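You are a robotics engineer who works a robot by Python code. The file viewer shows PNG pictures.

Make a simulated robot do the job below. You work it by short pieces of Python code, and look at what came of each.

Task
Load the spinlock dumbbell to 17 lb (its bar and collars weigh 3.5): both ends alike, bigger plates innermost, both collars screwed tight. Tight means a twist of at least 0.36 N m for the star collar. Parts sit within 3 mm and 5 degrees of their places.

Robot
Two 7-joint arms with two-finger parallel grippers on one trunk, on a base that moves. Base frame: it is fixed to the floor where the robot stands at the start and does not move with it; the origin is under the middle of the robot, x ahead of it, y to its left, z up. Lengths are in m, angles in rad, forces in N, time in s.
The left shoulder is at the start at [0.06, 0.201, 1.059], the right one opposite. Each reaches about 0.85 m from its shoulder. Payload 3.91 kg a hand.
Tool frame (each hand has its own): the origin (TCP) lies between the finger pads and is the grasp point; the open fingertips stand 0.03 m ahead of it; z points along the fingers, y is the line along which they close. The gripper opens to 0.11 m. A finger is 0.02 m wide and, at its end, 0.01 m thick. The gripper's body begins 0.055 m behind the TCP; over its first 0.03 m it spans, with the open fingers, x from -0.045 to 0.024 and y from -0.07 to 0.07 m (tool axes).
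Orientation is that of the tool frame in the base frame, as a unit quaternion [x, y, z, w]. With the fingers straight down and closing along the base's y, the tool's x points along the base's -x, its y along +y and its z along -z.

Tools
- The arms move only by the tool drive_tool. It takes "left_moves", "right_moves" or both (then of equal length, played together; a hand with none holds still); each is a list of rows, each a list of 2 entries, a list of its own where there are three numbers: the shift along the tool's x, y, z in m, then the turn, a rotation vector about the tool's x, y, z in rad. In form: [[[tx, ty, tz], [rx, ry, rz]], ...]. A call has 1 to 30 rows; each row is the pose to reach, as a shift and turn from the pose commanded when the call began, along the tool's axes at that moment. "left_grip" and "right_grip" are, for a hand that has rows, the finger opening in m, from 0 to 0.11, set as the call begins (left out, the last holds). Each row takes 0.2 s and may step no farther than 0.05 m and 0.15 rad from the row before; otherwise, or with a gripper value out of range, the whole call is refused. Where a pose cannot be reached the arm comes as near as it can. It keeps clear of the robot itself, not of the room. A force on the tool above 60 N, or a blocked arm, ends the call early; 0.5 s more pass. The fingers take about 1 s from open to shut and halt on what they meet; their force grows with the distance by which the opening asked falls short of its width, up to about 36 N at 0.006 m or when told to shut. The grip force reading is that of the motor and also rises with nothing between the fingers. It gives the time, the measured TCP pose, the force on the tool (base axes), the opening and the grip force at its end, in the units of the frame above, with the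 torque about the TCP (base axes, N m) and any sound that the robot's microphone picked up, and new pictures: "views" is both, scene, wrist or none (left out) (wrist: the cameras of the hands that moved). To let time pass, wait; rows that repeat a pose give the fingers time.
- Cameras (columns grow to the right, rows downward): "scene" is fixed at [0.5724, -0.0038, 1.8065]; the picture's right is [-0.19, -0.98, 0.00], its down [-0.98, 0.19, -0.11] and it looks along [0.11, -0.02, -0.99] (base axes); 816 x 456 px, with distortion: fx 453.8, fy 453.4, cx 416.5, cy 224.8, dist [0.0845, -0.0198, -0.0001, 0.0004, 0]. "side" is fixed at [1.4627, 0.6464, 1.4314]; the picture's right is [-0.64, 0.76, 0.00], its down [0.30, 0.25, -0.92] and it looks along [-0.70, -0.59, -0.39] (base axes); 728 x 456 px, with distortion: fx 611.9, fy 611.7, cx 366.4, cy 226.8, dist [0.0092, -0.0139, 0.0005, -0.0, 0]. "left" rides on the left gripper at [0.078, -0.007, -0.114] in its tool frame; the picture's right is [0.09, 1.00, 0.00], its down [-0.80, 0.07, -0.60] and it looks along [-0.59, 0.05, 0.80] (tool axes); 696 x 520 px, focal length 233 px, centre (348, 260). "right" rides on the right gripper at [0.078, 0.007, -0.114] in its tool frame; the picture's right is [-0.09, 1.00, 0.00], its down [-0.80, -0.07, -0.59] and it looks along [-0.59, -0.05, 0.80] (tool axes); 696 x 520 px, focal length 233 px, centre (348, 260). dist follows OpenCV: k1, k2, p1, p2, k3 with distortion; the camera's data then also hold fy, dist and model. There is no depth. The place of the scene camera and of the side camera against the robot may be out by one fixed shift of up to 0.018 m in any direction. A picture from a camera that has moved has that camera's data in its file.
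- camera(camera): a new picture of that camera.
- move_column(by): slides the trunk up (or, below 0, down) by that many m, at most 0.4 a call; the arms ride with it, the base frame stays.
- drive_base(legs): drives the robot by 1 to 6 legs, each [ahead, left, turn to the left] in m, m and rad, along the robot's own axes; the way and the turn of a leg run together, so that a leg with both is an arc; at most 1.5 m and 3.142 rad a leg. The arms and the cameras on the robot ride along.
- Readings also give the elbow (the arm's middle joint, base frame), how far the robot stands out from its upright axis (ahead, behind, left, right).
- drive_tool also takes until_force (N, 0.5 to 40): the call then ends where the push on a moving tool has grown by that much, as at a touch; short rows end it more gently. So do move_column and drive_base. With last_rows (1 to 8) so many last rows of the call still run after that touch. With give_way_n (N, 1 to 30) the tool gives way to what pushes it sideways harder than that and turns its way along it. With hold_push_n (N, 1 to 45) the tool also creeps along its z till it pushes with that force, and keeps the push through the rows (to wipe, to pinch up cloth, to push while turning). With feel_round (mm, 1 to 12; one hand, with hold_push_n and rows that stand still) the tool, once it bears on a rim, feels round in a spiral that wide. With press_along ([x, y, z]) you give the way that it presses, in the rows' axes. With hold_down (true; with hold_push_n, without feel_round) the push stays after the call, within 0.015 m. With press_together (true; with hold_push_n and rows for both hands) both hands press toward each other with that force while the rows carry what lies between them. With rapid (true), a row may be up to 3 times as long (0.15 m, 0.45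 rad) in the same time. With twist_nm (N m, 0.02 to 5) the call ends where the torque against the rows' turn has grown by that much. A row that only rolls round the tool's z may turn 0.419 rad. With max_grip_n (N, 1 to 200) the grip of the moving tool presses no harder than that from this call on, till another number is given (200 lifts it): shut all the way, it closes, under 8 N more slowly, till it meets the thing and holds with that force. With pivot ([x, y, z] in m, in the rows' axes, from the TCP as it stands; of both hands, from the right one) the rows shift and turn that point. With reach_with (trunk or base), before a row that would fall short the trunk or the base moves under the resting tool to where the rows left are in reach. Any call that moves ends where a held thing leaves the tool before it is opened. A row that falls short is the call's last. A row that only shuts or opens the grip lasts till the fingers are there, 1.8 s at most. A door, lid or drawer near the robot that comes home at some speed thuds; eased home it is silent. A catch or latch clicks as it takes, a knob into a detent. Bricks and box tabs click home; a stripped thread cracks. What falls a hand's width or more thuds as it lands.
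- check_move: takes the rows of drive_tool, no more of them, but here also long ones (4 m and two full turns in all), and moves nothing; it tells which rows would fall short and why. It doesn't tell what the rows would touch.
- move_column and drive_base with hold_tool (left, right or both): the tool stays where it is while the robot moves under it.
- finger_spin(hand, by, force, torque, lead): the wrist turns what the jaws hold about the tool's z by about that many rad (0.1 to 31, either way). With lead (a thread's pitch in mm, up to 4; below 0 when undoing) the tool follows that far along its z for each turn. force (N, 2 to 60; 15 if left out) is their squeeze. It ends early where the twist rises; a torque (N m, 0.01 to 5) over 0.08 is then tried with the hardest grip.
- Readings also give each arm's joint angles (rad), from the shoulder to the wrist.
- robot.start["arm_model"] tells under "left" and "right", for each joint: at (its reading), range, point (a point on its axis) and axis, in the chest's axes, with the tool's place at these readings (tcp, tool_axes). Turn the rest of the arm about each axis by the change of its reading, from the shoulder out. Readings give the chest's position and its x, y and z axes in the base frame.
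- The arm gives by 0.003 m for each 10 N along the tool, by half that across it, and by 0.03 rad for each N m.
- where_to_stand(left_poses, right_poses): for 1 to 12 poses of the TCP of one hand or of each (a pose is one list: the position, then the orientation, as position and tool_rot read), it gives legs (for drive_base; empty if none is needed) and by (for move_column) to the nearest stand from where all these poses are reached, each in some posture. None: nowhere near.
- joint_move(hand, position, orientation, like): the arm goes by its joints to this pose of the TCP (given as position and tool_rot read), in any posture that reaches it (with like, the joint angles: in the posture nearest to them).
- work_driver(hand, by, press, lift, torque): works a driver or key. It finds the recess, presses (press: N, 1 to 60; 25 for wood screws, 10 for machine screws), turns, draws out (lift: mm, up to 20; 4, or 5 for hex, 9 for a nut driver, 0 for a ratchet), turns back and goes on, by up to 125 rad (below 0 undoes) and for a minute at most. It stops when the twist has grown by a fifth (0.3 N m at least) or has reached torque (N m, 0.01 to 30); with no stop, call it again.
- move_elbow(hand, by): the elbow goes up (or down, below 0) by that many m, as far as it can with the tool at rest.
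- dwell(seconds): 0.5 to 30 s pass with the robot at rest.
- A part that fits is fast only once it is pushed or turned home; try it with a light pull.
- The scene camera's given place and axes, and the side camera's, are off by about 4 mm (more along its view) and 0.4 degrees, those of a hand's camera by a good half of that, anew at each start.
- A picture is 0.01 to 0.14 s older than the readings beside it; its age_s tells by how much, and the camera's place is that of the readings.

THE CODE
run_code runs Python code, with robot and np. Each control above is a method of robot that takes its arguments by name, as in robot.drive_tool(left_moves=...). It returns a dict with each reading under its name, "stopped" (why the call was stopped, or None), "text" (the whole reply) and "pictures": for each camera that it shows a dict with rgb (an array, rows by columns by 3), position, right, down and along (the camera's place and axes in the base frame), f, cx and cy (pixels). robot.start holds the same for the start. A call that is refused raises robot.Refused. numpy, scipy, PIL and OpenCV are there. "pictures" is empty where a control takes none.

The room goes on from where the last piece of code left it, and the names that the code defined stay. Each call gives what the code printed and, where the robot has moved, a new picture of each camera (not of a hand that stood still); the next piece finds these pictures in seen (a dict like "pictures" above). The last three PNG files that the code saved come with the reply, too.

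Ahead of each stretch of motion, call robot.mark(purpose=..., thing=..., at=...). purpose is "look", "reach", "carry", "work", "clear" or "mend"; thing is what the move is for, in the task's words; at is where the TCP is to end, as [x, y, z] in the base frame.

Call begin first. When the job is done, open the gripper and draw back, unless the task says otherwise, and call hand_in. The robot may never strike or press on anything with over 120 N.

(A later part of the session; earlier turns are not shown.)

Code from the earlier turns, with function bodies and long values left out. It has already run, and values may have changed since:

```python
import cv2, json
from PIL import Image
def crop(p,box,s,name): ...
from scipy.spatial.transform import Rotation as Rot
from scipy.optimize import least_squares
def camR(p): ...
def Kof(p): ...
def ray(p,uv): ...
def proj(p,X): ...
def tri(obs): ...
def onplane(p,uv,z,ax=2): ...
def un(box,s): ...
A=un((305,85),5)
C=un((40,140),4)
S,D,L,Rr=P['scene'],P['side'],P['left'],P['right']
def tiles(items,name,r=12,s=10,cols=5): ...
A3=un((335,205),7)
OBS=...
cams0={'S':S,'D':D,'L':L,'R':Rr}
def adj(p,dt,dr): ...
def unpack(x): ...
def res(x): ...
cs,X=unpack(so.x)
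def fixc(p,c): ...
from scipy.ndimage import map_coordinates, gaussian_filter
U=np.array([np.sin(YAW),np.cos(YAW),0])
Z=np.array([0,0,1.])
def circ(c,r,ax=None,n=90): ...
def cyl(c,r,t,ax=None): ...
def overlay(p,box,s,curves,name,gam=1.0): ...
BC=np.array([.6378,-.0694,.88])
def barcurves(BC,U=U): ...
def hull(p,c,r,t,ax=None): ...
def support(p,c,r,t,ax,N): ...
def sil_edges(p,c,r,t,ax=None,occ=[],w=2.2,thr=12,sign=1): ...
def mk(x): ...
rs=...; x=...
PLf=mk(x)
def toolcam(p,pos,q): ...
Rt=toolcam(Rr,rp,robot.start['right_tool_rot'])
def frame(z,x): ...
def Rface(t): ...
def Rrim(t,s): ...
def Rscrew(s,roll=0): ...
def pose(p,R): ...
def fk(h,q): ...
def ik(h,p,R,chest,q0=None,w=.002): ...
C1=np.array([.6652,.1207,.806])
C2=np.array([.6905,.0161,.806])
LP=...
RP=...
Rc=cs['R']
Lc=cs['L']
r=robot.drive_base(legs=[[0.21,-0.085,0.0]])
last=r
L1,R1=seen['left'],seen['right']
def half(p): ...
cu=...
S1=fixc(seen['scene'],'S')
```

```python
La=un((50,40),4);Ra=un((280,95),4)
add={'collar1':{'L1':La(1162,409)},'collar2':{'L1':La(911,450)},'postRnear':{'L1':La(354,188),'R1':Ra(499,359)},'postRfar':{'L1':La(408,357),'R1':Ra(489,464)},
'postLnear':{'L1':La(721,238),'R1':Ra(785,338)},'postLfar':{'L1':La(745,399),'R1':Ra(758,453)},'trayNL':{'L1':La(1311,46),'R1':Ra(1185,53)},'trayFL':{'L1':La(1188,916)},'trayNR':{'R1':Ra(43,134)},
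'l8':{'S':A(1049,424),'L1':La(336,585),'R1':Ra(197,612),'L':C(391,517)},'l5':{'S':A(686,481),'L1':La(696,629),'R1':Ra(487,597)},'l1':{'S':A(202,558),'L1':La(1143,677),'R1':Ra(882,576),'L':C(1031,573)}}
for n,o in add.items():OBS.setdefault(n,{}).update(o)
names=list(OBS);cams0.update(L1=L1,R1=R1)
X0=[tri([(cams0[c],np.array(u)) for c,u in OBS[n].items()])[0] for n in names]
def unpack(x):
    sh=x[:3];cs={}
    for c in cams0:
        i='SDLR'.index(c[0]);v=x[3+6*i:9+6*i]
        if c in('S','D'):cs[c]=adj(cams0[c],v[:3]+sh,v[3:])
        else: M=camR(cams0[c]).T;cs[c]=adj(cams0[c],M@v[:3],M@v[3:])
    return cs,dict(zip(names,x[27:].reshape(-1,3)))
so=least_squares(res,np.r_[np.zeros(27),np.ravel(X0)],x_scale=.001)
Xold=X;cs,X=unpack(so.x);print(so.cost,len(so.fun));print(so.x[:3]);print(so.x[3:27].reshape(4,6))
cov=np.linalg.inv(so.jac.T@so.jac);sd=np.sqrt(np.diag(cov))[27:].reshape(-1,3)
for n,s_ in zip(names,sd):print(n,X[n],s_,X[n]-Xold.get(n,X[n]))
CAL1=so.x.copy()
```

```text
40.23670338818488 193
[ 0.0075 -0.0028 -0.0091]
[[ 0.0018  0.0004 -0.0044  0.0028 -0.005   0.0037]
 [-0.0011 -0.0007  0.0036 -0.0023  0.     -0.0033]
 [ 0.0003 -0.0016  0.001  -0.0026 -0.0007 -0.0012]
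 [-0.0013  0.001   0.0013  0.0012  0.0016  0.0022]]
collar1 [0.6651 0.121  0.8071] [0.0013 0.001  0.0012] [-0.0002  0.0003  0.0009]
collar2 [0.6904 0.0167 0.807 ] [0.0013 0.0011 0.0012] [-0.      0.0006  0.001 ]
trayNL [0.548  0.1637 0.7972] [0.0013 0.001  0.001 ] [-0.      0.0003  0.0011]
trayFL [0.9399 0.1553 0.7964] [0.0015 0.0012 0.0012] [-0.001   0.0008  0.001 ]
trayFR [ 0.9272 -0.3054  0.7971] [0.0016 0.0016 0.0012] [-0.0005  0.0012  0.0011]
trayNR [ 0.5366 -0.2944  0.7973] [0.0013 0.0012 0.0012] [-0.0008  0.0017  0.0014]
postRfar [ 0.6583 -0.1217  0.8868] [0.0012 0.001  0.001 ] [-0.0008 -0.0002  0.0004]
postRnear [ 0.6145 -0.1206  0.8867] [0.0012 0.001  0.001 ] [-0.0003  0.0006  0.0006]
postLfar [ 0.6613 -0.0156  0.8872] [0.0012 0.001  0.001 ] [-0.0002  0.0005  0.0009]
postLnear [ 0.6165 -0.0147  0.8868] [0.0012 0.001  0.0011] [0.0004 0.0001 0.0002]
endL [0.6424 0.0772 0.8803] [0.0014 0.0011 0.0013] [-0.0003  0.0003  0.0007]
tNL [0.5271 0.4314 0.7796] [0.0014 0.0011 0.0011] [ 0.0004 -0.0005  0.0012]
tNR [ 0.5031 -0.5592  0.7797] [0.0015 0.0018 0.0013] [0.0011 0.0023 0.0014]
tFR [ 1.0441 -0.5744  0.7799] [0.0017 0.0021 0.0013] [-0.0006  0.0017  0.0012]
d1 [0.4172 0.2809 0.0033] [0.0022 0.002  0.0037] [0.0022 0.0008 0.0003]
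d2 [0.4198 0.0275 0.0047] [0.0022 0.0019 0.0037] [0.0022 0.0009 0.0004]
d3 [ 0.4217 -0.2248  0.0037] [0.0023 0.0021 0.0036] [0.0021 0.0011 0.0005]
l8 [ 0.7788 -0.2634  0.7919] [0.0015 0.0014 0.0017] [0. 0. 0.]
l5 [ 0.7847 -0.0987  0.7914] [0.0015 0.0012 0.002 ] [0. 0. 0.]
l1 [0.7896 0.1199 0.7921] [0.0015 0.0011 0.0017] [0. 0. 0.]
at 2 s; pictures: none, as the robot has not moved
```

```python
CAL=CAL1
def fixc(p,c):
    i='SDLR'.index(c);v=CAL[3+6*i:9+6*i]
    if c in'SD':q=adj(p,v[:3]+CAL[:3],v[3:])
    else:M=camR(p).T;q=adj(p,M@v[:3],M@v[3:])
    q['cx']=p['cx']-.5;q['cy']=p['cy']-.5;return q
CN={'scene':'S','side':'D','left':'L','right':'R'}
def cam(n,src=None):return fixc((src or seen)[n],CN[n])
Sc,Dc,Lc,L1c,R1c=fixc(S,'S'),fixc(D,'D'),fixc(L,'L'),fixc(L1,'L'),fixc(R1,'R')
def lin(p):return (255*((p['rgb']/255.)**1.6).mean(2)).astype(np.float32)
def edge1(g,m,n,w=2.2,thr=8,sign=1):
    s=np.arange(-w,w+.01,.1);pr=cv2.remap(g,(m[0]+s*n[0]).astype(np.float32)[None],(m[1]+s*n[1]).astype(np.float32)[None],cv2.INTER_LINEAR)[0]
    d=gaussian_filter(np.gradient(pr)*10,4);d=d*sign if sign else abs(d);i=d.argmax()
    return m+s[i]*n if d[i]>thr and 1<i<len(s)-2 else None
rays=[]
for nm,p in zip(['S','D','L','L1','R1'],(Sc,Dc,Lc,L1c,R1c)):
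    g=lin(p)
    for t in np.linspace(-.042,.042,22):
        c=BC+U*t;w=np.cross(U,c-p['position']);w/=np.linalg.norm(w)
        for sg in(1,-1):
            m=proj(p,c+sg*w*.0145)[0];d=proj(p,c+sg*w*.0145+U*.001)[0]-m;n=np.array([d[1],-d[0]])/np.linalg.norm(d)
            if n@(m-proj(p,c)[0])<0:n=-n
            e=edge1(g,m,n,thr=25)
            if e is not None:rays.append((nm,sg,*ray(p,e)))
def rb(x):
    c=np.array([x[0],-.069,x[1]]);u=np.array([x[2],1,0]);u/=np.linalg.norm(u)
    return np.array([abs((o-c)@np.cross(d,u))/np.linalg.norm(np.cross(d,u))-x[3] for _,_,o,d in rays])*1000
s_=least_squares(rb,[.638,.88,.026,.0145],loss='soft_l1',f_scale=.3,x_scale=.001);print(s_.x)
for nm in['S','D','L','L1','R1']:print(nm,[(round(np.median([f for f,q in zip(s_.fun,rays) if q[0]==nm and q[1]==sg] or [np.nan]),2)) for sg in(1,-1)])
zb=s_.x[1]
for n,uv in dict(endL=(255,357),flLout=(510,316),flLin=(553,311),flRin=(968,245),flRout=(1010,240),endR=(1265,200)).items():print(n,onplane(Sc,A3(*uv),zb))
print('R1 endR',onplane(R1c,Ra(260,423),zb),'L1 endL',onplane(L1c,La(1030,358),zb))
for it in range(3):
    M=mk(x);ED=[]
    for p in(Sc,Dc,L1c):
        Hs={k:hull(p,*M[k]) for k in M}
        ex=[np.array([[178,282],[245,208],[266,208],[266,250],[236,292]],np.float32)] if p is L1c else []
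        pp=dict(p,rgb=np.repeat(lin(p)[...,None],3,2))
        for k in M:ED.append((p,k,*sil_edges(pp,*M[k],occ=[Hs[j] for j in M if j!=k]+ex,thr=20)))
    so=least_squares(rs,x,x_scale=.001,loss='soft_l1',f_scale=.3);x=so.x
print(np.std(so.fun),x[9]);PLf=mk(x)
for k,v in PLf.items():print(k,v)
crop(L1,(225,95,365,175),9,'a.png')
```

```text
[0.6381 0.8788 0.0279 0.0149]
S [np.float64(0.38), np.float64(-0.21)]
D [np.float64(0.58), np.float64(0.21)]
L [np.float64(0.04), np.float64(-0.2)]
L1 [np.float64(-0.2), np.float64(0.25)]
R1 [np.float64(-0.4), np.float64(0.04)]
endL [0.6421 0.078  0.8788]
flLout [0.6402 0.0039 0.8788]
flLin [ 0.6393 -0.0086  0.8788]
flRin [ 0.6362 -0.1296  0.8788]
flRout [ 0.6354 -0.1417  0.8788]
endR [ 0.6334 -0.2158  0.8788]
R1 endR [ 0.6351 -0.2128  0.8788] L1 endL [0.6417 0.0772 0.8788]
0.40632352226252705 0.027943969640572837
1 (array([0.8486, 0.1194, 0.8403]), np.float64(0.046155959025099697), np.float64(0.011759753145875358), array([0.026 , 0.9994, 0.0244]))
2 (array([0.847 , 0.0638, 0.876 ]), np.float64(0.07724308097760427), np.float64(0.016208720366735097), array([0.026 , 0.9997, 0.0009]))
3 (array([0.8455, 0.0091, 0.8561]), np.float64(0.059251168150212), np.float64(0.013472535393717653), array([ 0.026 ,  0.9996, -0.0115]))
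4 (array([ 0.844 , -0.0456,  0.862 ]), np.float64(0.06542652886202768), np.float64(0.012714051588764822), array([0.026 , 0.9996, 0.0144]))
5 (array([ 0.8424, -0.1009,  0.8403]), np.float64(0.046155959025099697), np.float64(0.011759753145875358), array([ 0.026 ,  0.9996, -0.0105]))
6 (array([ 0.8409, -0.1558,  0.8561]), np.float64(0.059251168150212), np.float64(0.013472535393717653), array([ 0.026 ,  0.9996, -0.0076]))
7 (array([ 0.8394, -0.2105,  0.876 ]), np.float64(0.07724308097760427), np.float64(0.016208720366735097), array([ 0.026 ,  0.9997, -0.0008]))
8 (array([ 0.8378, -0.2653,  0.862 ]), np.float64(0.06542652886202768), np.float64(0.012714051588764822), array([0.026 , 0.9996, 0.0078]))
at 2 s; pictures: a.png
```

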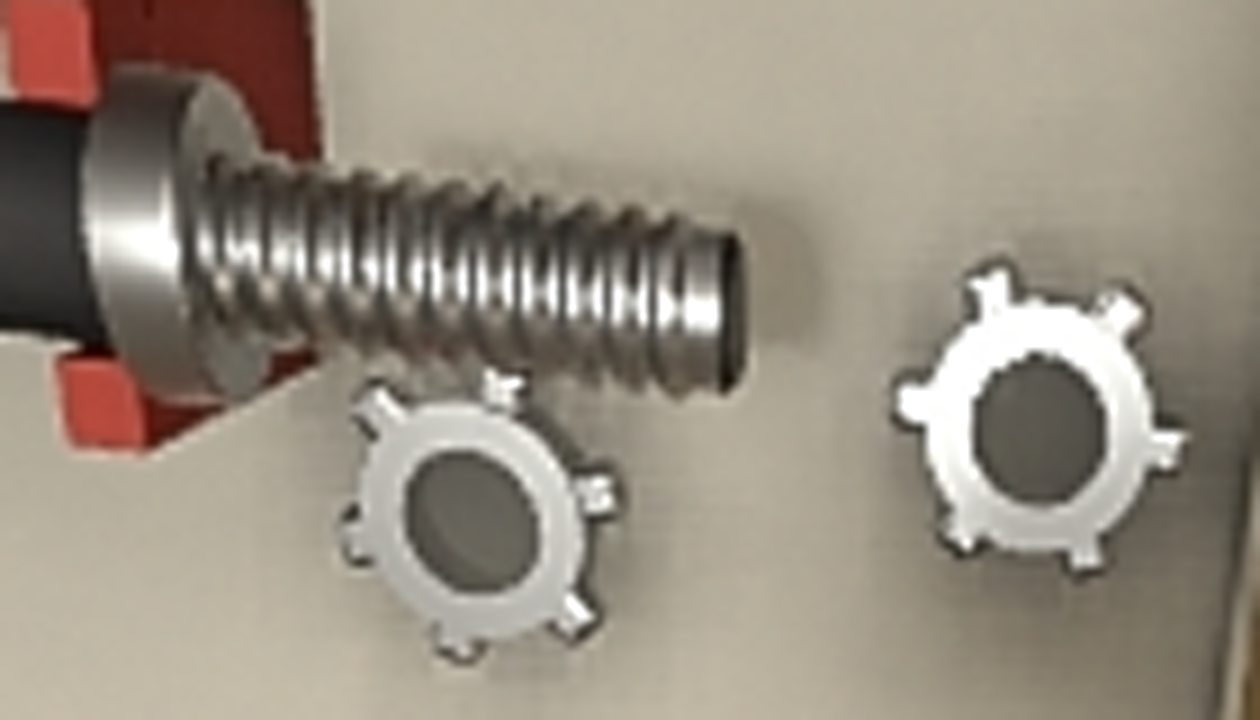

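```python
from scipy.spatial.transform import Slerp
from scipy.ndimage import gaussian_filter1d
YAW=0.0275
U=np.array([np.sin(YAW),np.cos(YAW),0]);V=np.array([np.cos(YAW),-np.sin(YAW),0])
BC=np.array([.6381,-.0683,.879]);HL=.1455;FL=.072
C1=X['collar1'].copy();C2=X['collar2'].copy()
def meas(h,r=None):
    r=r or last;return np.array(r[h+'_position'],float),Rot.from_quat(r[h+'_tool_rot'])
CMD={h:meas(h) for h in('left','right')}
def sample(start,wps,v=.04,w=.13,rad=.03,n=None):
    Ps=[np.array(start[0],float)]+[np.array(p,float) for p,_ in wps];Rs=[start[1]]+[R for _,R in wps]
    seg=[max(np.linalg.norm(Ps[i+1]-Ps[i])/v,(Rs[i+1]*Rs[i].inv()).magnitude()/w,1e-6) for i in range(len(wps))]
    s=np.r_[0,np.cumsum(seg)];sl=Slerp(s,Rot.concatenate(Rs));Ps=np.array(Ps)
    lerp=lambda t:np.array([np.interp(t,s,Ps[:,k]) for k in range(3)])
    def at(t):
        for i in range(1,len(s)-1):
            a=min(seg[i-1]*.5,rad/max(np.linalg.norm(Ps[i]-Ps[i-1]),1e-6)*seg[i-1]);b=min(seg[i]*.5,rad/max(np.linalg.norm(Ps[i+1]-Ps[i]),1e-6)*seg[i])
            if s[i]-a<t<s[i]+b:
                u=(t-s[i]+a)/(a+b);return (1-u)**2*lerp(s[i]-a)+2*u*(1-u)*Ps[i]+u*u*lerp(s[i]+b)
        return lerp(t)
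    n=n or max(2,int(np.ceil(s[-1]+1.7)))
    wt=np.ones(n);wt[0]=.4;wt[-1]=.35
    if n>3:wt[1]=.8;wt[-2]=.75
    ts=np.minimum(np.cumsum(wt)/wt.sum()*s[-1],s[-1])
    return [(at(t),sl(t)) for t in ts]
def torows(h,ps):
    p0,R0=CMD[h];return [[[float(a) for a in R0.inv().apply(p-p0)],[float(a) for a in (R0.inv()*R).as_rotvec()]] for p,R in ps]
def show(h,r=None):
    r=r or last;p,R=meas(h,r)
    print(h,'t',r['t'],'stop',r['stopped'],'pos',p,'err mm',((p-CMD[h][0])*1000).round(1),'rot',(R*CMD[h][1].inv()).as_rotvec().round(3),'F',r[h+'_wrist_force'],'T',r[h+'_ft_torque'],'gap',r[h+'_finger_gap'],r[h+'_grip_force'],'q',r[h+'_joint angles'])
    ex=[k for k in r if k not in robot.start]
    if ex:print({k:r[k] for k in ex})
def play(paths,grips={},**kw):
    global last
    a={h+'_moves':torows(h,ps) for h,ps in paths.items()};a.update({h+'_grip':g for h,g in grips.items() if g is not None})
    off={h:(CMD[h][0]-meas(h)[0],CMD[h][1]*meas(h)[1].inv()) for h in paths}
    last=robot.drive_tool(**a,**kw)
    for h,ps in paths.items():
        if last['stopped'] or 'hold_push_n' in kw or 'give_way_n' in kw:CMD[h]=(meas(h)[0]+off[h][0],off[h][1]*meas(h)[1])
        else:CMD[h]=ps[-1]
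        show(h)
    return last
def go(h,wps,grip=None,v=.04,w=.13,rad=.03,n=None,**kw):return play({h:sample(CMD[h],wps,v,w,rad,n)},{h:grip},**kw)
def chk(h,wps,**kw):print(robot.check_move(**{h+'_moves':torows(h,sample(CMD[h],wps,**kw))})['text'])
def grip(h,g,**kw):return play({h:[CMD[h]]},{h:g},**kw)
RF=Rface(15);nF=-RF.apply([0,0,1])
g8=PLf[8][0]+Z*.047+nF*.011
wp=[(g8+[-.07,0,.13],RF),(g8+Z*.055,RF)]
chk('right',wp+[(g8,RF)])
robot.mark(purpose='reach',thing='3 lb plate',at=list(g8))
go('right',wp,grip=.036,rad=.05)
```

```text
every row is in reach
right t 4.8 stop None pos [ 0.8341 -0.2656  0.9745] err mm [-0.9 -0.3 -0.1] rot [ 0.001 -0.001  0.001] F [-0.7, -0.4, -0.4] T [0.05, 0.01, 0.02] gap 0.0358 0.1 q [-0.106, 0.771, 0.01, 1.283, -0.49, 0.908, 0.365]
{"right joints allow a turn about the tool's z of": [3.491, -3.665]}
at 5 s; pictures: scene, right, side
```

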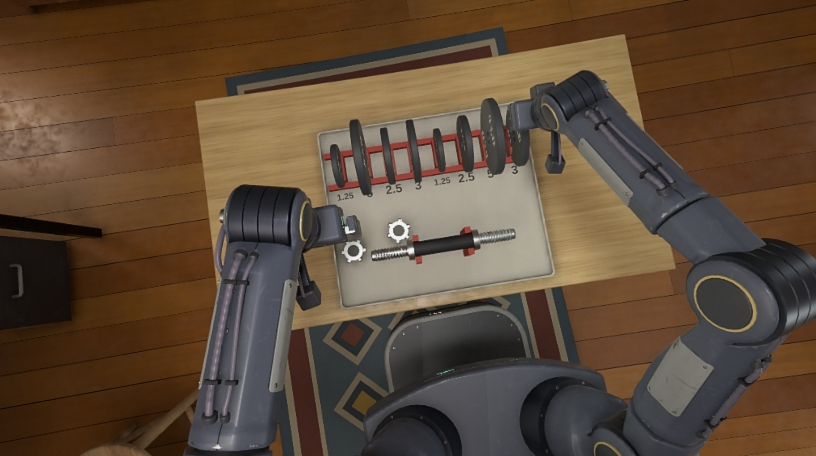

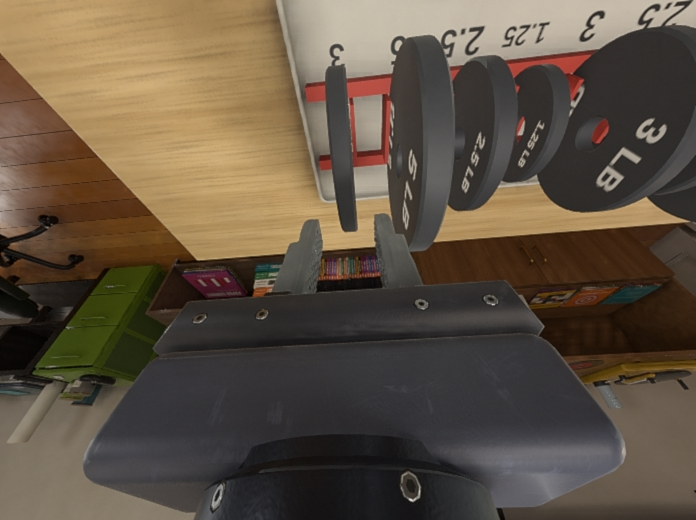

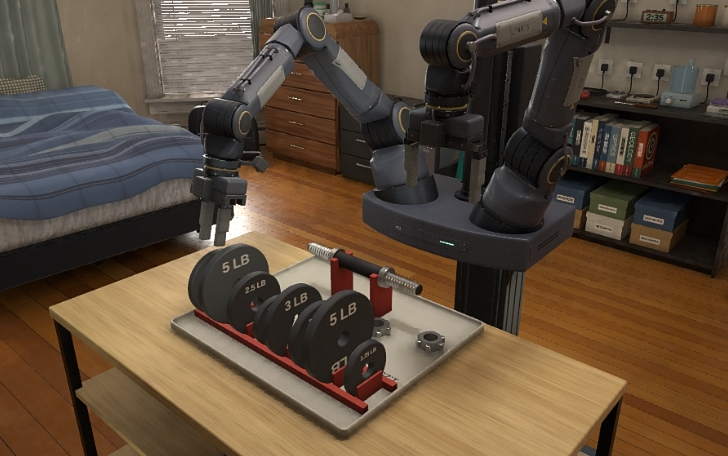

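```python
R2c=cam('right')
cu=sum([cyl(*v) for v in PLf.values()],[])+[circ(PLf[4][0]-U*PLf[4][2]/2,.0145)]
overlay(R2c,(280,10,696,300),3,cu,'a.png',.7)
```

```text
at 5 s; pictures: a.png
```

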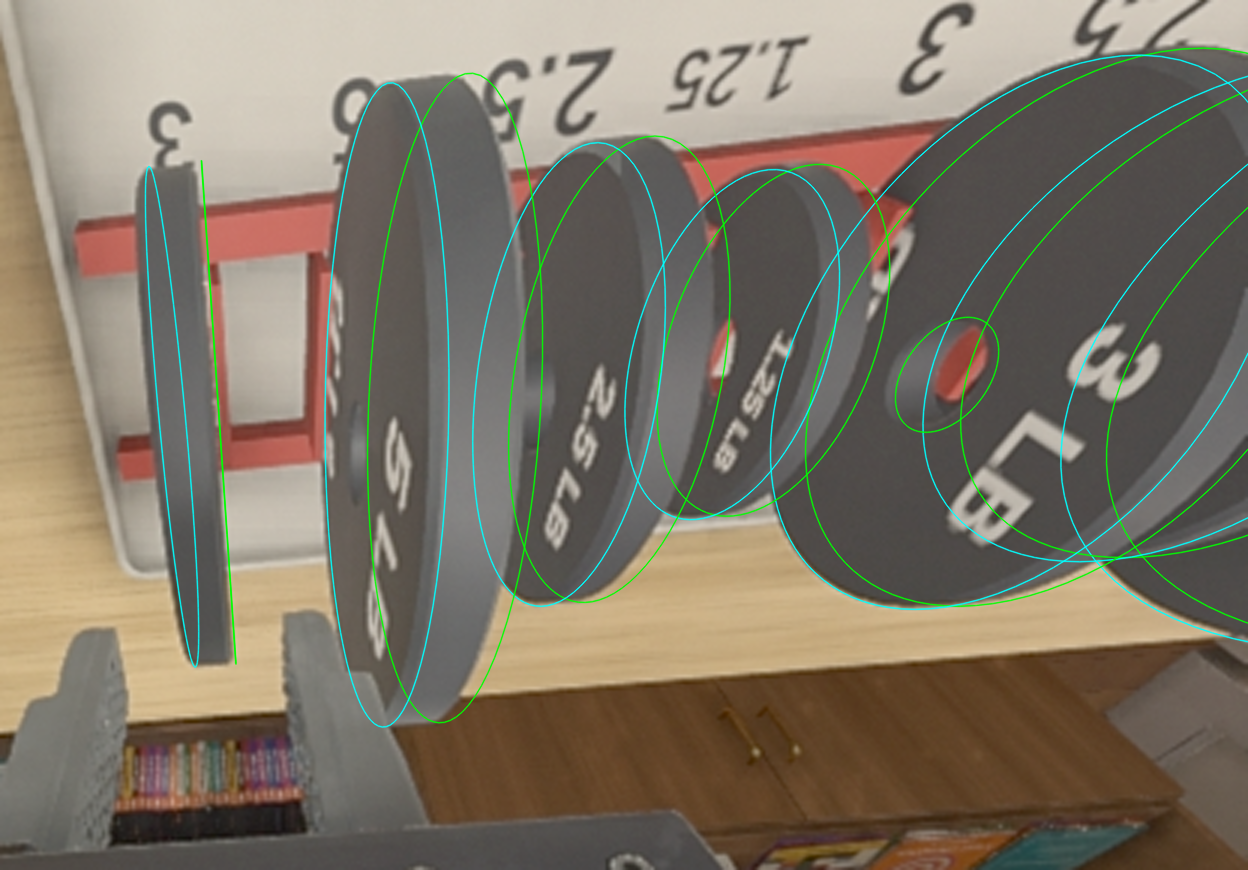

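```python
R2=seen['right'];r2=last
R2h=half(R2)
overlay(R2h,(280,10,696,300),3,cu,'a.png',.7)
print(toolcam(R2,*[np.array(last['right_position']),last['right_tool_rot']])['position'],Rt['position'],R2['position'])
D2=cam('side');S2=cam('scene')
def handcurves(h,r=None):
    r=r or last;p,R=meas(h,r);g=r[h+'_finger_gap']/2;out=[]
    for s in(1,-1):
        for xx in(.01,-.01):out.append(p+R.apply([[xx,s*g,-.055],[xx,s*g,.028],[xx,s*(g+.009),.028],[xx,s*(g+.009),0],[xx,s*(g+.013),-.005],[xx,s*(g+.013),-.055]]))
    out.append(p+R.apply([[.02,.056,-.055],[.02,-.056,-.055],[-.02,-.056,-.055],[-.02,.056,-.055],[.02,.056,-.055]]))
    return out
overlay(D2,(170,150,290,290),7,handcurves('right')+cu[-4:],'b.png',.6)
overlay(R2h,(150,190,560,370),3,handcurves('right'),'c.png',.6)
```

```text
[ 0.0779  0.0067 -0.1138] [ 0.0771  0.0066 -0.1146] [ 0.7295 -0.2563  1.0642]
at 5 s; pictures: a.png, b.png, c.png
```

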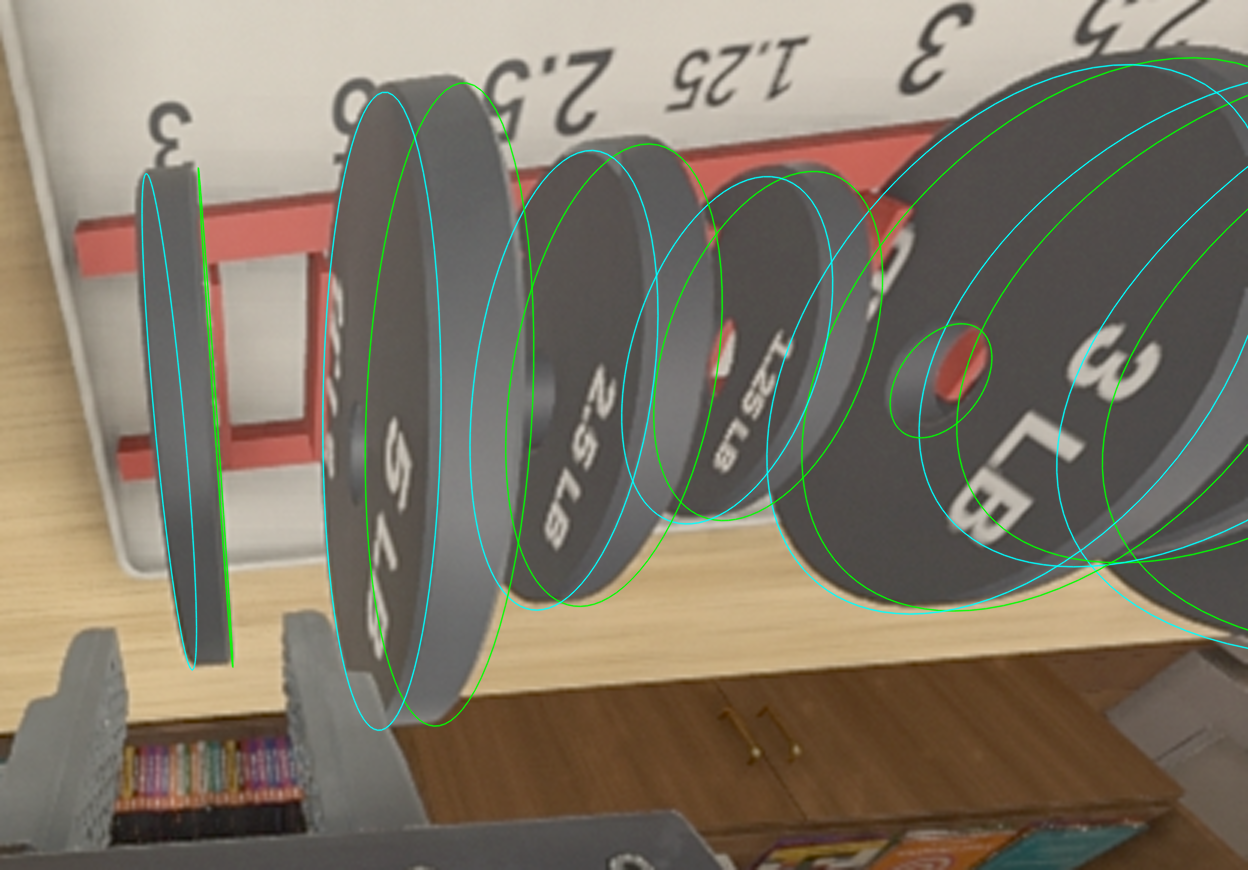

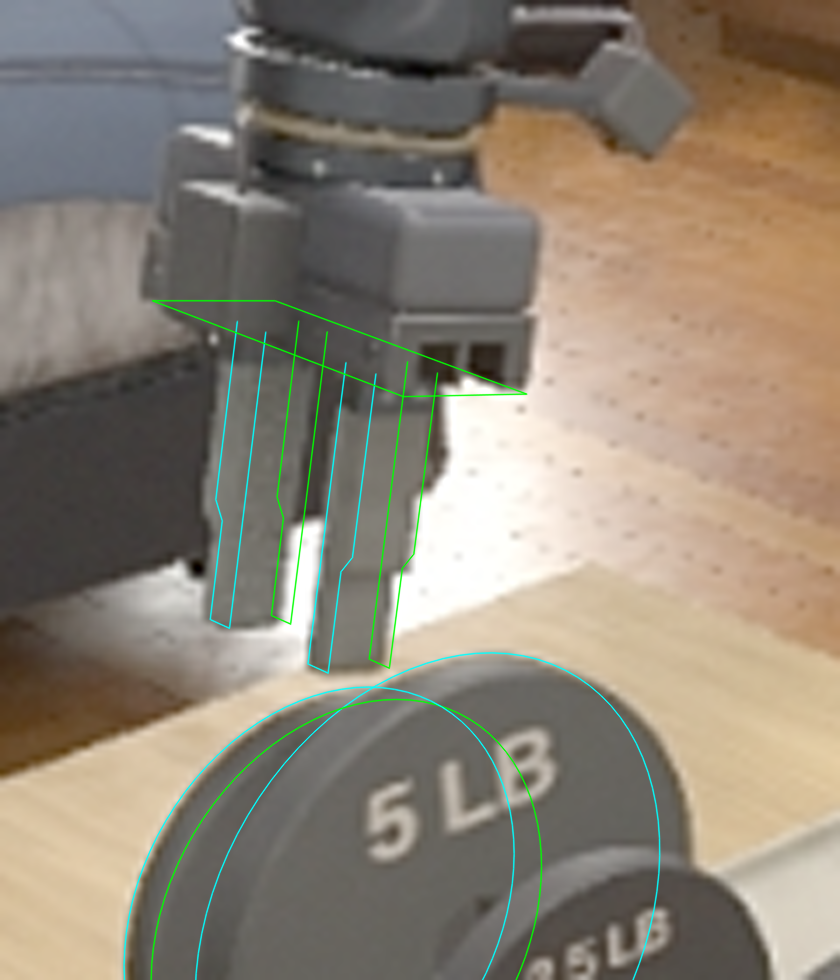

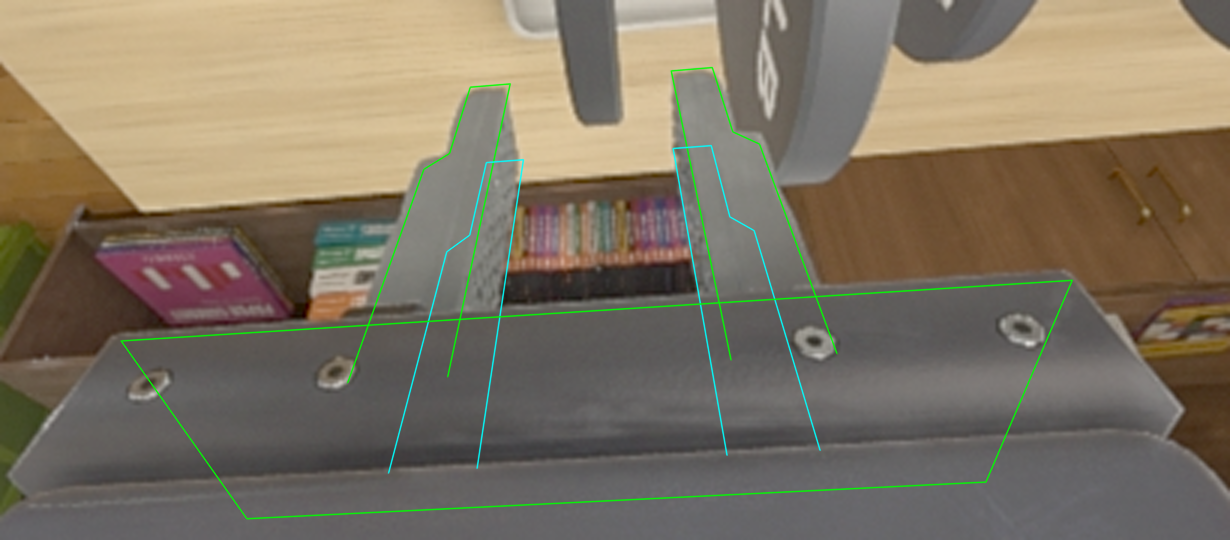

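```python
go('right',[(g8+[0,-.0005,0],RF)],v=.02)
grip('right',0.0)
r8=last
```

```text
right t 6.2 stop None pos [ 0.8325 -0.2655  0.9174] err mm [-2.5  0.3 -2.2] rot [-0.001 -0.001  0.001] F [0.2, -0.9, 0.7] T [-0.01, -0.01, -0.01] gap 0.0358 0.0 q [-0.086, 0.848, -0.019, 1.335, -0.511, 0.773, 0.394]
{"right joints allow a turn about the tool's z of": [3.491, -3.665]}
right t 7.2 stop None pos [ 0.8319 -0.2654  0.9193] err mm [-3.1  0.4 -0.3] rot [-0.001  0.001  0.001] F [-0.1, 1.2, -0.8] T [-0.02, -0.01, -0.02] gap 0.0144 35.9 q [-0.087, 0.848, -0.019, 1.333, -0.511, 0.777, 0.394]
{'left_mean force': [-0.11, 0.02, 0.19], 'right_mean force': [-0.17, 0.29, 0.1], "right joints allow a turn about the tool's z of": [3.491, -3.665]}
at 7 s; pictures: scene, right, side
```

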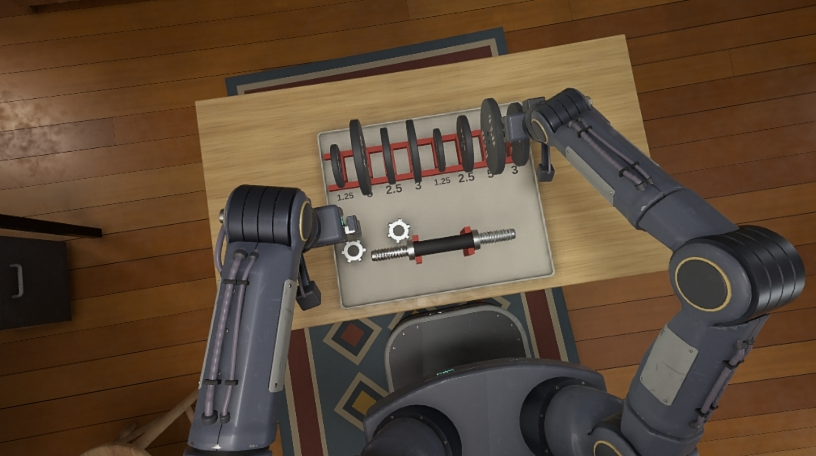

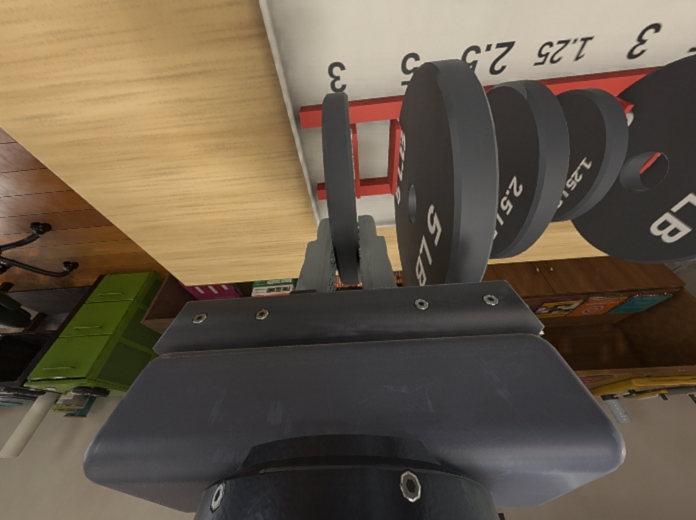

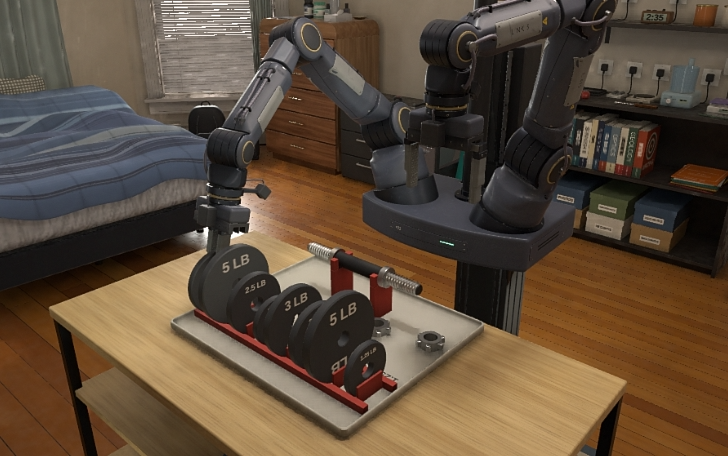

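```python
print(last['text'])
def sync(h):CMD[h]=(meas(h)[0],CMD[h][1])
def show(h,r=None):
    r=r or last;p,R=meas(h,r)
    print(h,'t',r['t'],'stop',r['stopped'],'pos',p,'err mm',((p-CMD[h][0])*1000).round(1),'rot',(R*CMD[h][1].inv()).as_rotvec().round(3),'F',r[h+'_wrist_force'],'T',r[h+'_ft_torque'],'gap',r[h+'_finger_gap'],r[h+'_grip_force'],'q',r[h+'_joint angles'])
    ex=[k for k in r if k not in robot.start and 'allow' not in k]
    if ex:print('   ',{k:r[k] for k in ex})
def bar(p):d=np.array(p)-BC;return np.array([d@V,d@U,d[2]])
Rg=seen['right']
p,R=meas('right');held=R.inv().apply(PLf[8][0]-p);held[1]=0;print(held)
sync('right')
tgt=BC-U*(HL+.016)-RF.apply(held)+Z*.003
robot.mark(purpose='carry',thing='3 lb plate',at=list(BC-U*(FL+.0075)-RF.apply(held)))
go('right',[(p+Z*.055,RF),(p+Z*.055-V*.07,RF),(tgt-U*.012,RF),(tgt,RF)],v=.025,rad=.025)
p,R=meas('right');print(bar(p+R.apply(held)))
```

```text
t: 7.2
left_position: [0.6708, 0.135, 1.1181]
left_tool_rot: [-0.002, 1.0, 0.0, -0.002]
left_wrist_force: [0.1, 0.1, 0.0]
left_mean force: [-0.11, 0.02, 0.19]
left_ft_torque: [0.02, -0.01, -0.01]
left_finger_gap: 0.1098
left_grip_force: 0.1
left_joint angles: [-0.185, 0.305, -0.002, 1.494, -0.347, 1.417, 0.248]
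left_elbow: [0.3695, 0.2098, 1.3692]
right_position: [0.8319, -0.2654, 0.9193]
right_tool_rot: [0.013, 0.991, -0.002, 0.13]
right_wrist_force: [-0.1, 1.2, -0.8]
right_mean force: [-0.17, 0.29, 0.1]
right_ft_torque: [-0.02, -0.01, -0.02]
right_finger_gap: 0.0144
right_grip_force: 35.9
right_joint angles: [-0.087, 0.848, -0.019, 1.333, -0.511, 0.777, 0.394]
right_elbow: [0.5221, -0.3415, 1.278]
right joints allow a turn about the tool's z of: [3.491, -3.665]
trunk travel left (down, up): [-0.503, 0.087]
robot x, y, heading: [0.2119, -0.0859, -0.001]
stands out: [0.652, 0.287, 0.363, 0.323]
chest position: [0.2107, -0.0859, 1.062]
chest axes: [[1.0, 0.0032, -0.0023], [-0.0032, 1.0, -0.0002], [0.0023, 0.0002, 1.0]]
[0.009  0.     0.0569]
right t 10.2 stop None pos [ 0.6299 -0.2285  0.9391] err mm [ 2.2  1.1 -0.2] rot [-0.001  0.001  0.003] F [-0.6, 0.3, -13.0] T [0.02, 0.02, 0.02] gap 0.0144 36.5 q [-0.384, 0.429, -0.154, 2.117, -0.71, 0.532, 0.84]
[ 0.0021 -0.1604  0.0028]
at 10 s; pictures: scene, right, side
```

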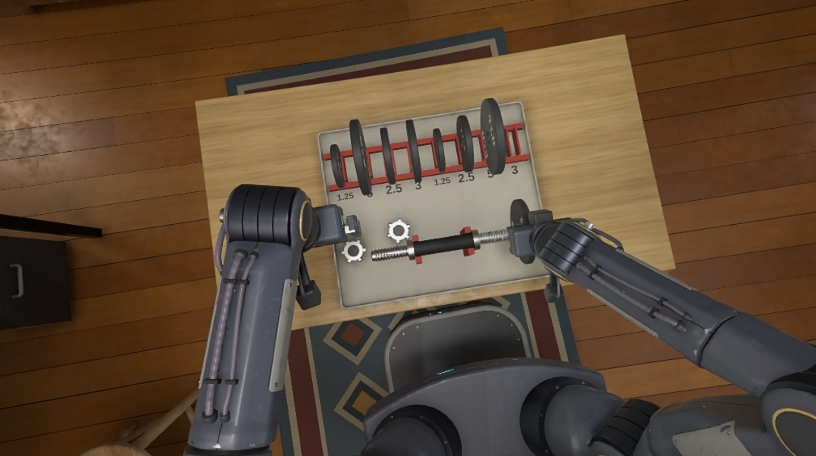

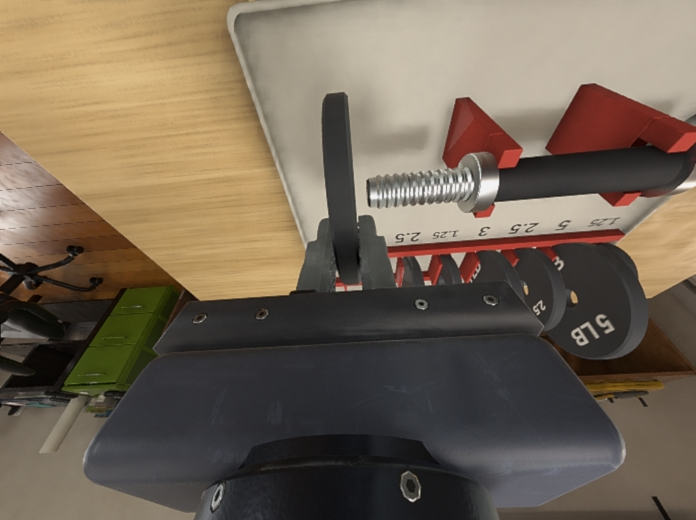

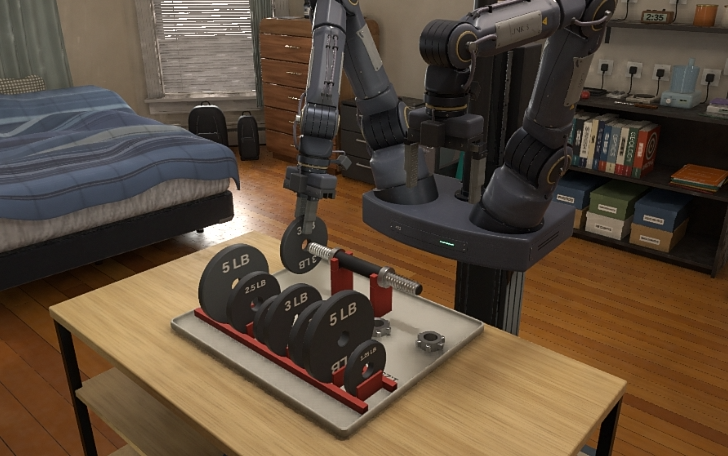

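```python
def multi(views,curves,name,gam=.7):
    ims=[]
    for p,c,hw,s in views:
        u,v=np.round(proj(p,c)[0]).astype(int);H,W=p['rgb'].shape[:2]
        u=min(max(u,hw),W-hw);v=min(max(v,hw),H-hw)
        overlay(p,(u-hw,v-hw,u+hw,v+hw),s,curves,'/tmp/t.png',gam);ims.append(np.array(Image.open('/tmp/t.png')));print(name,'origin',u-hw,v-hw,'scale',s)
    h=max(i.shape[0] for i in ims);Image.fromarray(np.hstack([np.pad(i,((0,h-i.shape[0]),(0,0),(0,0))) for i in ims])).save(name)
def barcurves(BC):
    return cyl(BC+U*(FL-.006),.0205,.012)+cyl(BC-U*(FL-.006),.0205,.012)+cyl(BC,.0105,2*HL)
p,R=meas('right');pc=p+R.apply(held);ax=R.apply([0,1,0])
cu=cyl(pc,.066,.0145,ax)+cyl(pc,.0145,.0145,ax)+barcurves(BC)
multi([(cam('side'),pc,36,13)],cu,'a.png');multi([(cam('scene'),pc,40,12)],cu,'b.png');multi([(cam('right'),pc+U*.03,115,4)],cu,'c.png')
```

```text
a.png origin 268 208 scale 13
b.png origin 482 191 scale 12
c.png origin 272 79 scale 4
at 10 s; pictures: b.png, t.png, c.png
```

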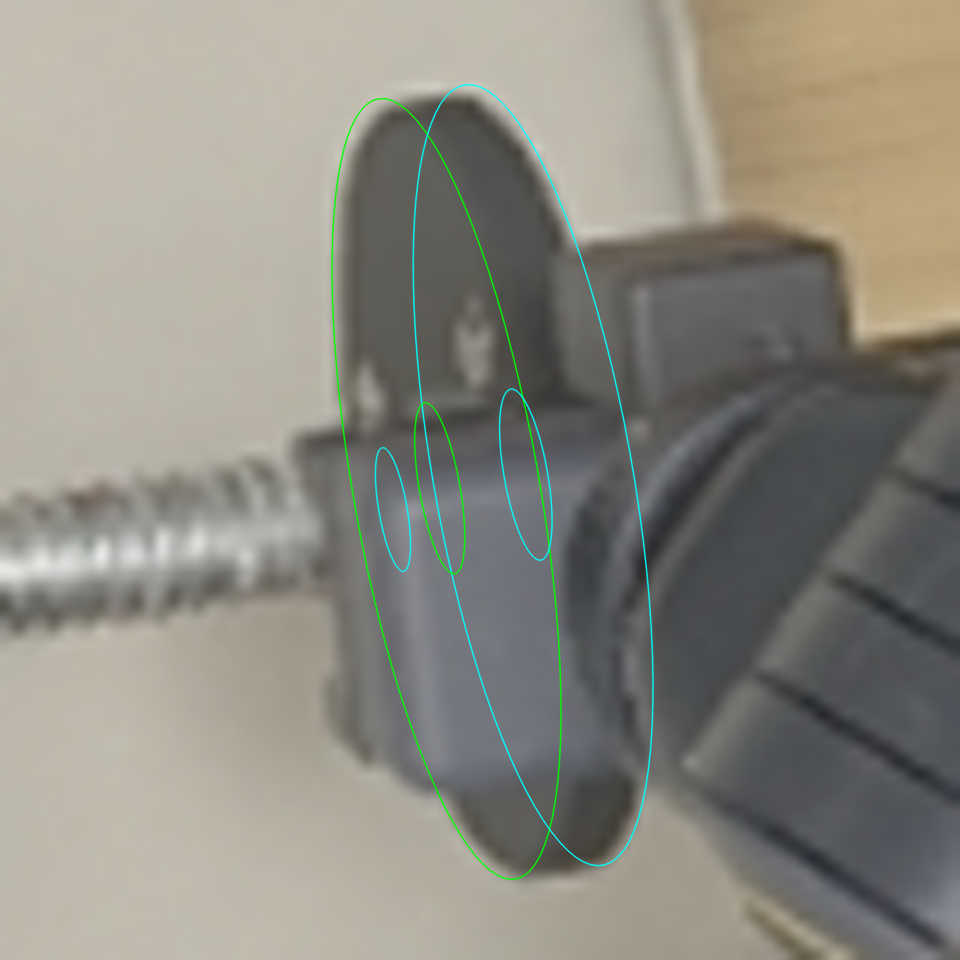

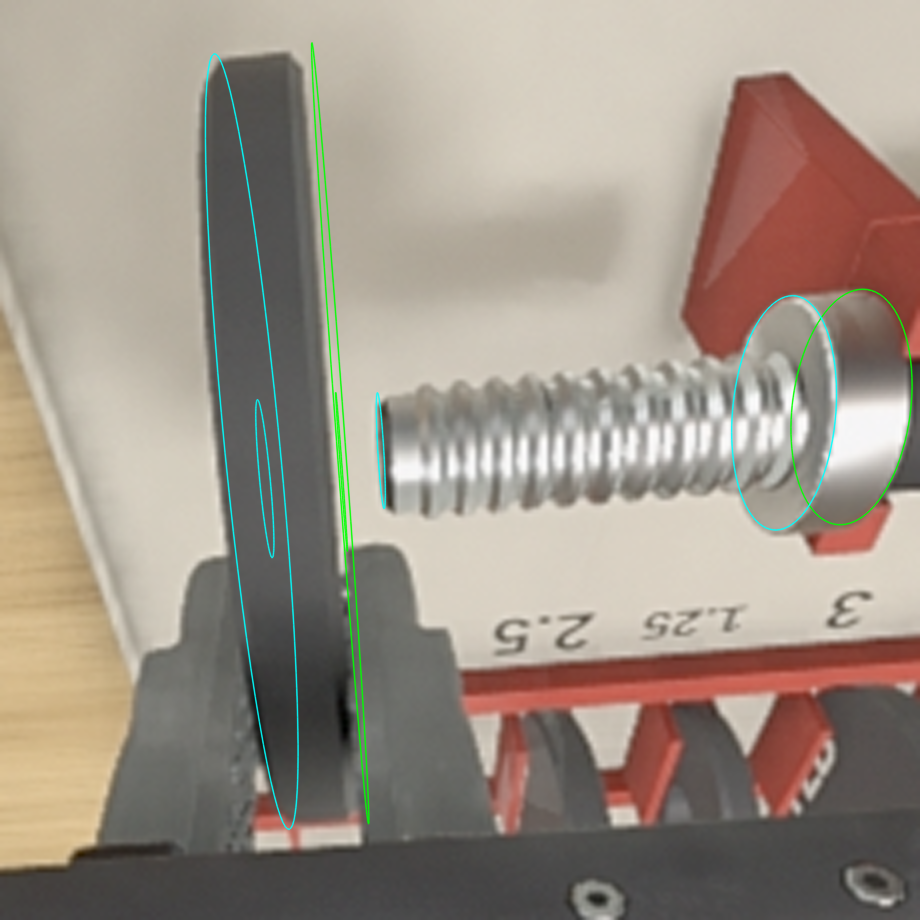

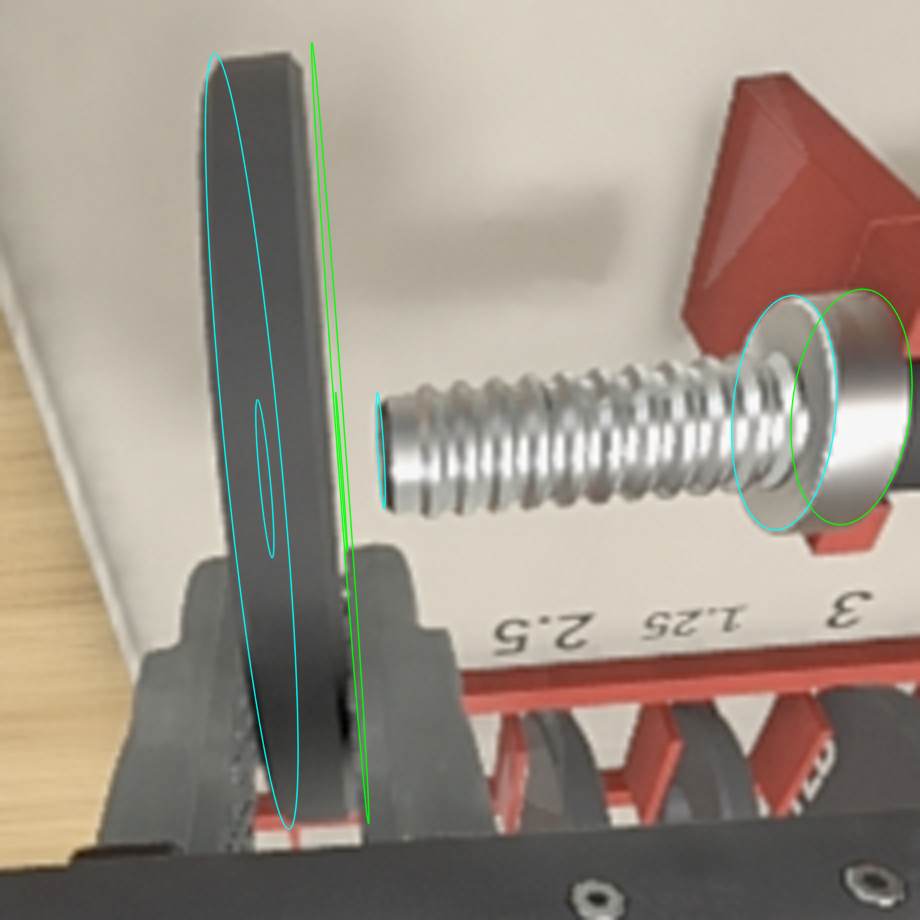

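```python
def ovl(p,box,s,curves,gam=1.0):
    x0,y0,x1,y1=box
    im=(255*(p['rgb']/255.)**gam).astype(np.uint8)
    c=cv2.resize(im[y0:y1,x0:x1],None,fx=s,fy=s,interpolation=cv2.INTER_CUBIC).copy()
    for i,cu in enumerate(curves):
        q=np.clip((proj(p,cu)-[x0,y0]+.5)*s-.5,-1e5,1e5);col=[(0,255,0),(0,255,255)][i%2]
        if len(q)==1: cv2.drawMarker(c,tuple(int(v) for v in q[0]),(255,0,255),cv2.MARKER_CROSS,14,1)
        else: cv2.polylines(c,[(q*16).astype(np.int32)],False,col,1,cv2.LINE_AA,4)
    return c
def multi(views,curves,name,gam=.7):
    ims=[]
    for p,c,hw,s in views:
        u,v=np.round(proj(p,c)[0]).astype(int);H,W=p['rgb'].shape[:2]
        u=min(max(u,hw),W-hw);v=min(max(v,hw),H-hw)
        ims.append(ovl(p,(u-hw,v-hw,u+hw,v+hw),s,curves,gam));print(name,'origin',u-hw,v-hw,'scale',s)
    h=max(i.shape[0] for i in ims);Image.fromarray(np.hstack([np.pad(i,((0,h-i.shape[0]),(0,0),(0,0))) for i in ims])).save(name)
def boxhull(p,P0,R,xr,yr,zr):
    q=proj(p,P0+R.apply([[a,b,c] for a in xr for b in yr for c in zr])).astype(np.float32);return cv2.convexHull(q)[:,0]
def handocc(p,h):
    P0,R=meas(h);g=last[h+'_finger_gap']/2
    return [boxhull(p,P0,R,(-.025,.025),(-.06,.06),(-.1,-.055)),boxhull(p,P0,R,(-.046,0),(-.02,.02),(-.1,-.055)),boxhull(p,P0,R,(-.045,.045),(-.045,.045),(-.25,-.1)),boxhull(p,P0,R,(-.011,.011),(g,g+.014),(-.055,.03)),boxhull(p,P0,R,(-.011,.011),(-g,-g-.014),(-.055,.03))]
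def fitplate(h,pc,r,t,ax,others=[],cams=('scene','side')):
    c=np.array(pc);rr=r
    for it in range(3):
        ED=[]
        for n in cams:
            p=cam(n);pp=dict(p,rgb=np.repeat(lin(p)[...,None],3,2))
            occ=handocc(p,h)+[hull(p,BC,.013,2*HL)]+[hull(p,*o) for o in others]
            ED.append((p,*sil_edges(pp,c,rr,t,ax,occ=occ,thr=15)))
        f=lambda x:np.concatenate([support(p,x[:3],x[3],t,ax,n)-(n*q).sum(1) for p,q,n in ED if len(q)]+[[(x[:3]-pc)@U/.001,(x[3]-r)/.0005]])
        s=least_squares(f,np.r_[c,rr],x_scale=.001,loss='soft_l1',f_scale=.3);c=s.x[:3];rr=s.x[3]
    print('fit',bar(c)*1000,'r',round(rr,4),'model',bar(pc)*1000,'n',[len(e[1]) for e in ED],'rms',round(np.std(s.fun),2));return c
c=fitplate('right',pc,.0655,.0127,ax)
multi([(cam('side'),pc,36,13)],cyl(c,.0655,.0127,ax)+cyl(c,.0145,.0145,ax)+barcurves(BC),'a.png')
```

```text
fit [   2.1856 -160.7537    2.0861] r 0.0649 model [   2.1407 -160.3945    2.8113] n [34, 66] rms 0.24
a.png origin 268 208 scale 13
at 10 s; pictures: a.png
```

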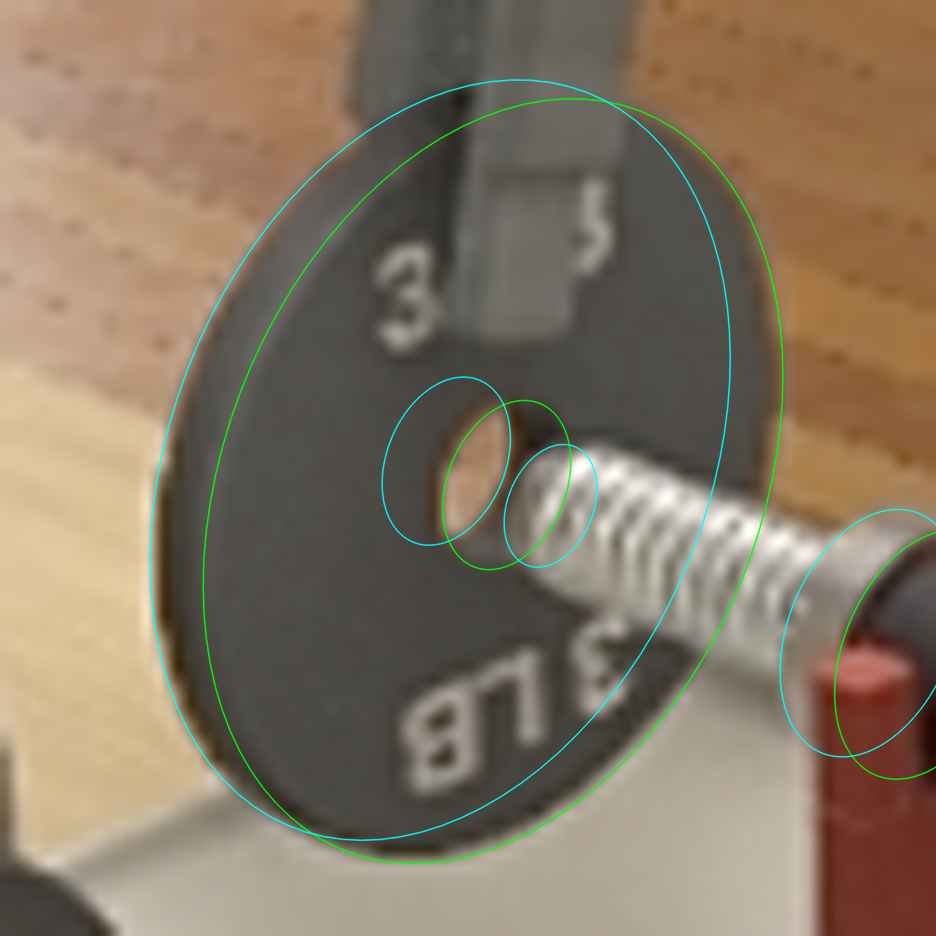

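```python
sync('right');p,R=CMD['right']
p1=p-V*.002-Z*.0022+U*.005
p2=p1+U*(.1606-.005-.0788)
robot.mark(purpose='carry',thing='3 lb plate',at=list(p2))
go('right',[(p1,R),(p2,R)],v=.005,rad=.003,until_force=6)
p,R=meas('right');print(bar(p+R.apply(held))*1000)
```

```text
right t 14.3 stop None pos [ 0.6305 -0.1456  0.9356] err mm [ 0.4  1.1 -1.3] rot [-0.001  0.001  0.003] F [-0.3, -0.3, -12.9] T [-0.03, 0.04, 0.0] gap 0.0144 35.9 q [-0.55, 0.565, -0.094, 2.03, -0.73, 0.593, 1.077]
[  0.461  -77.5093  -0.6887]
at 14 s; pictures: scene, right, side
```

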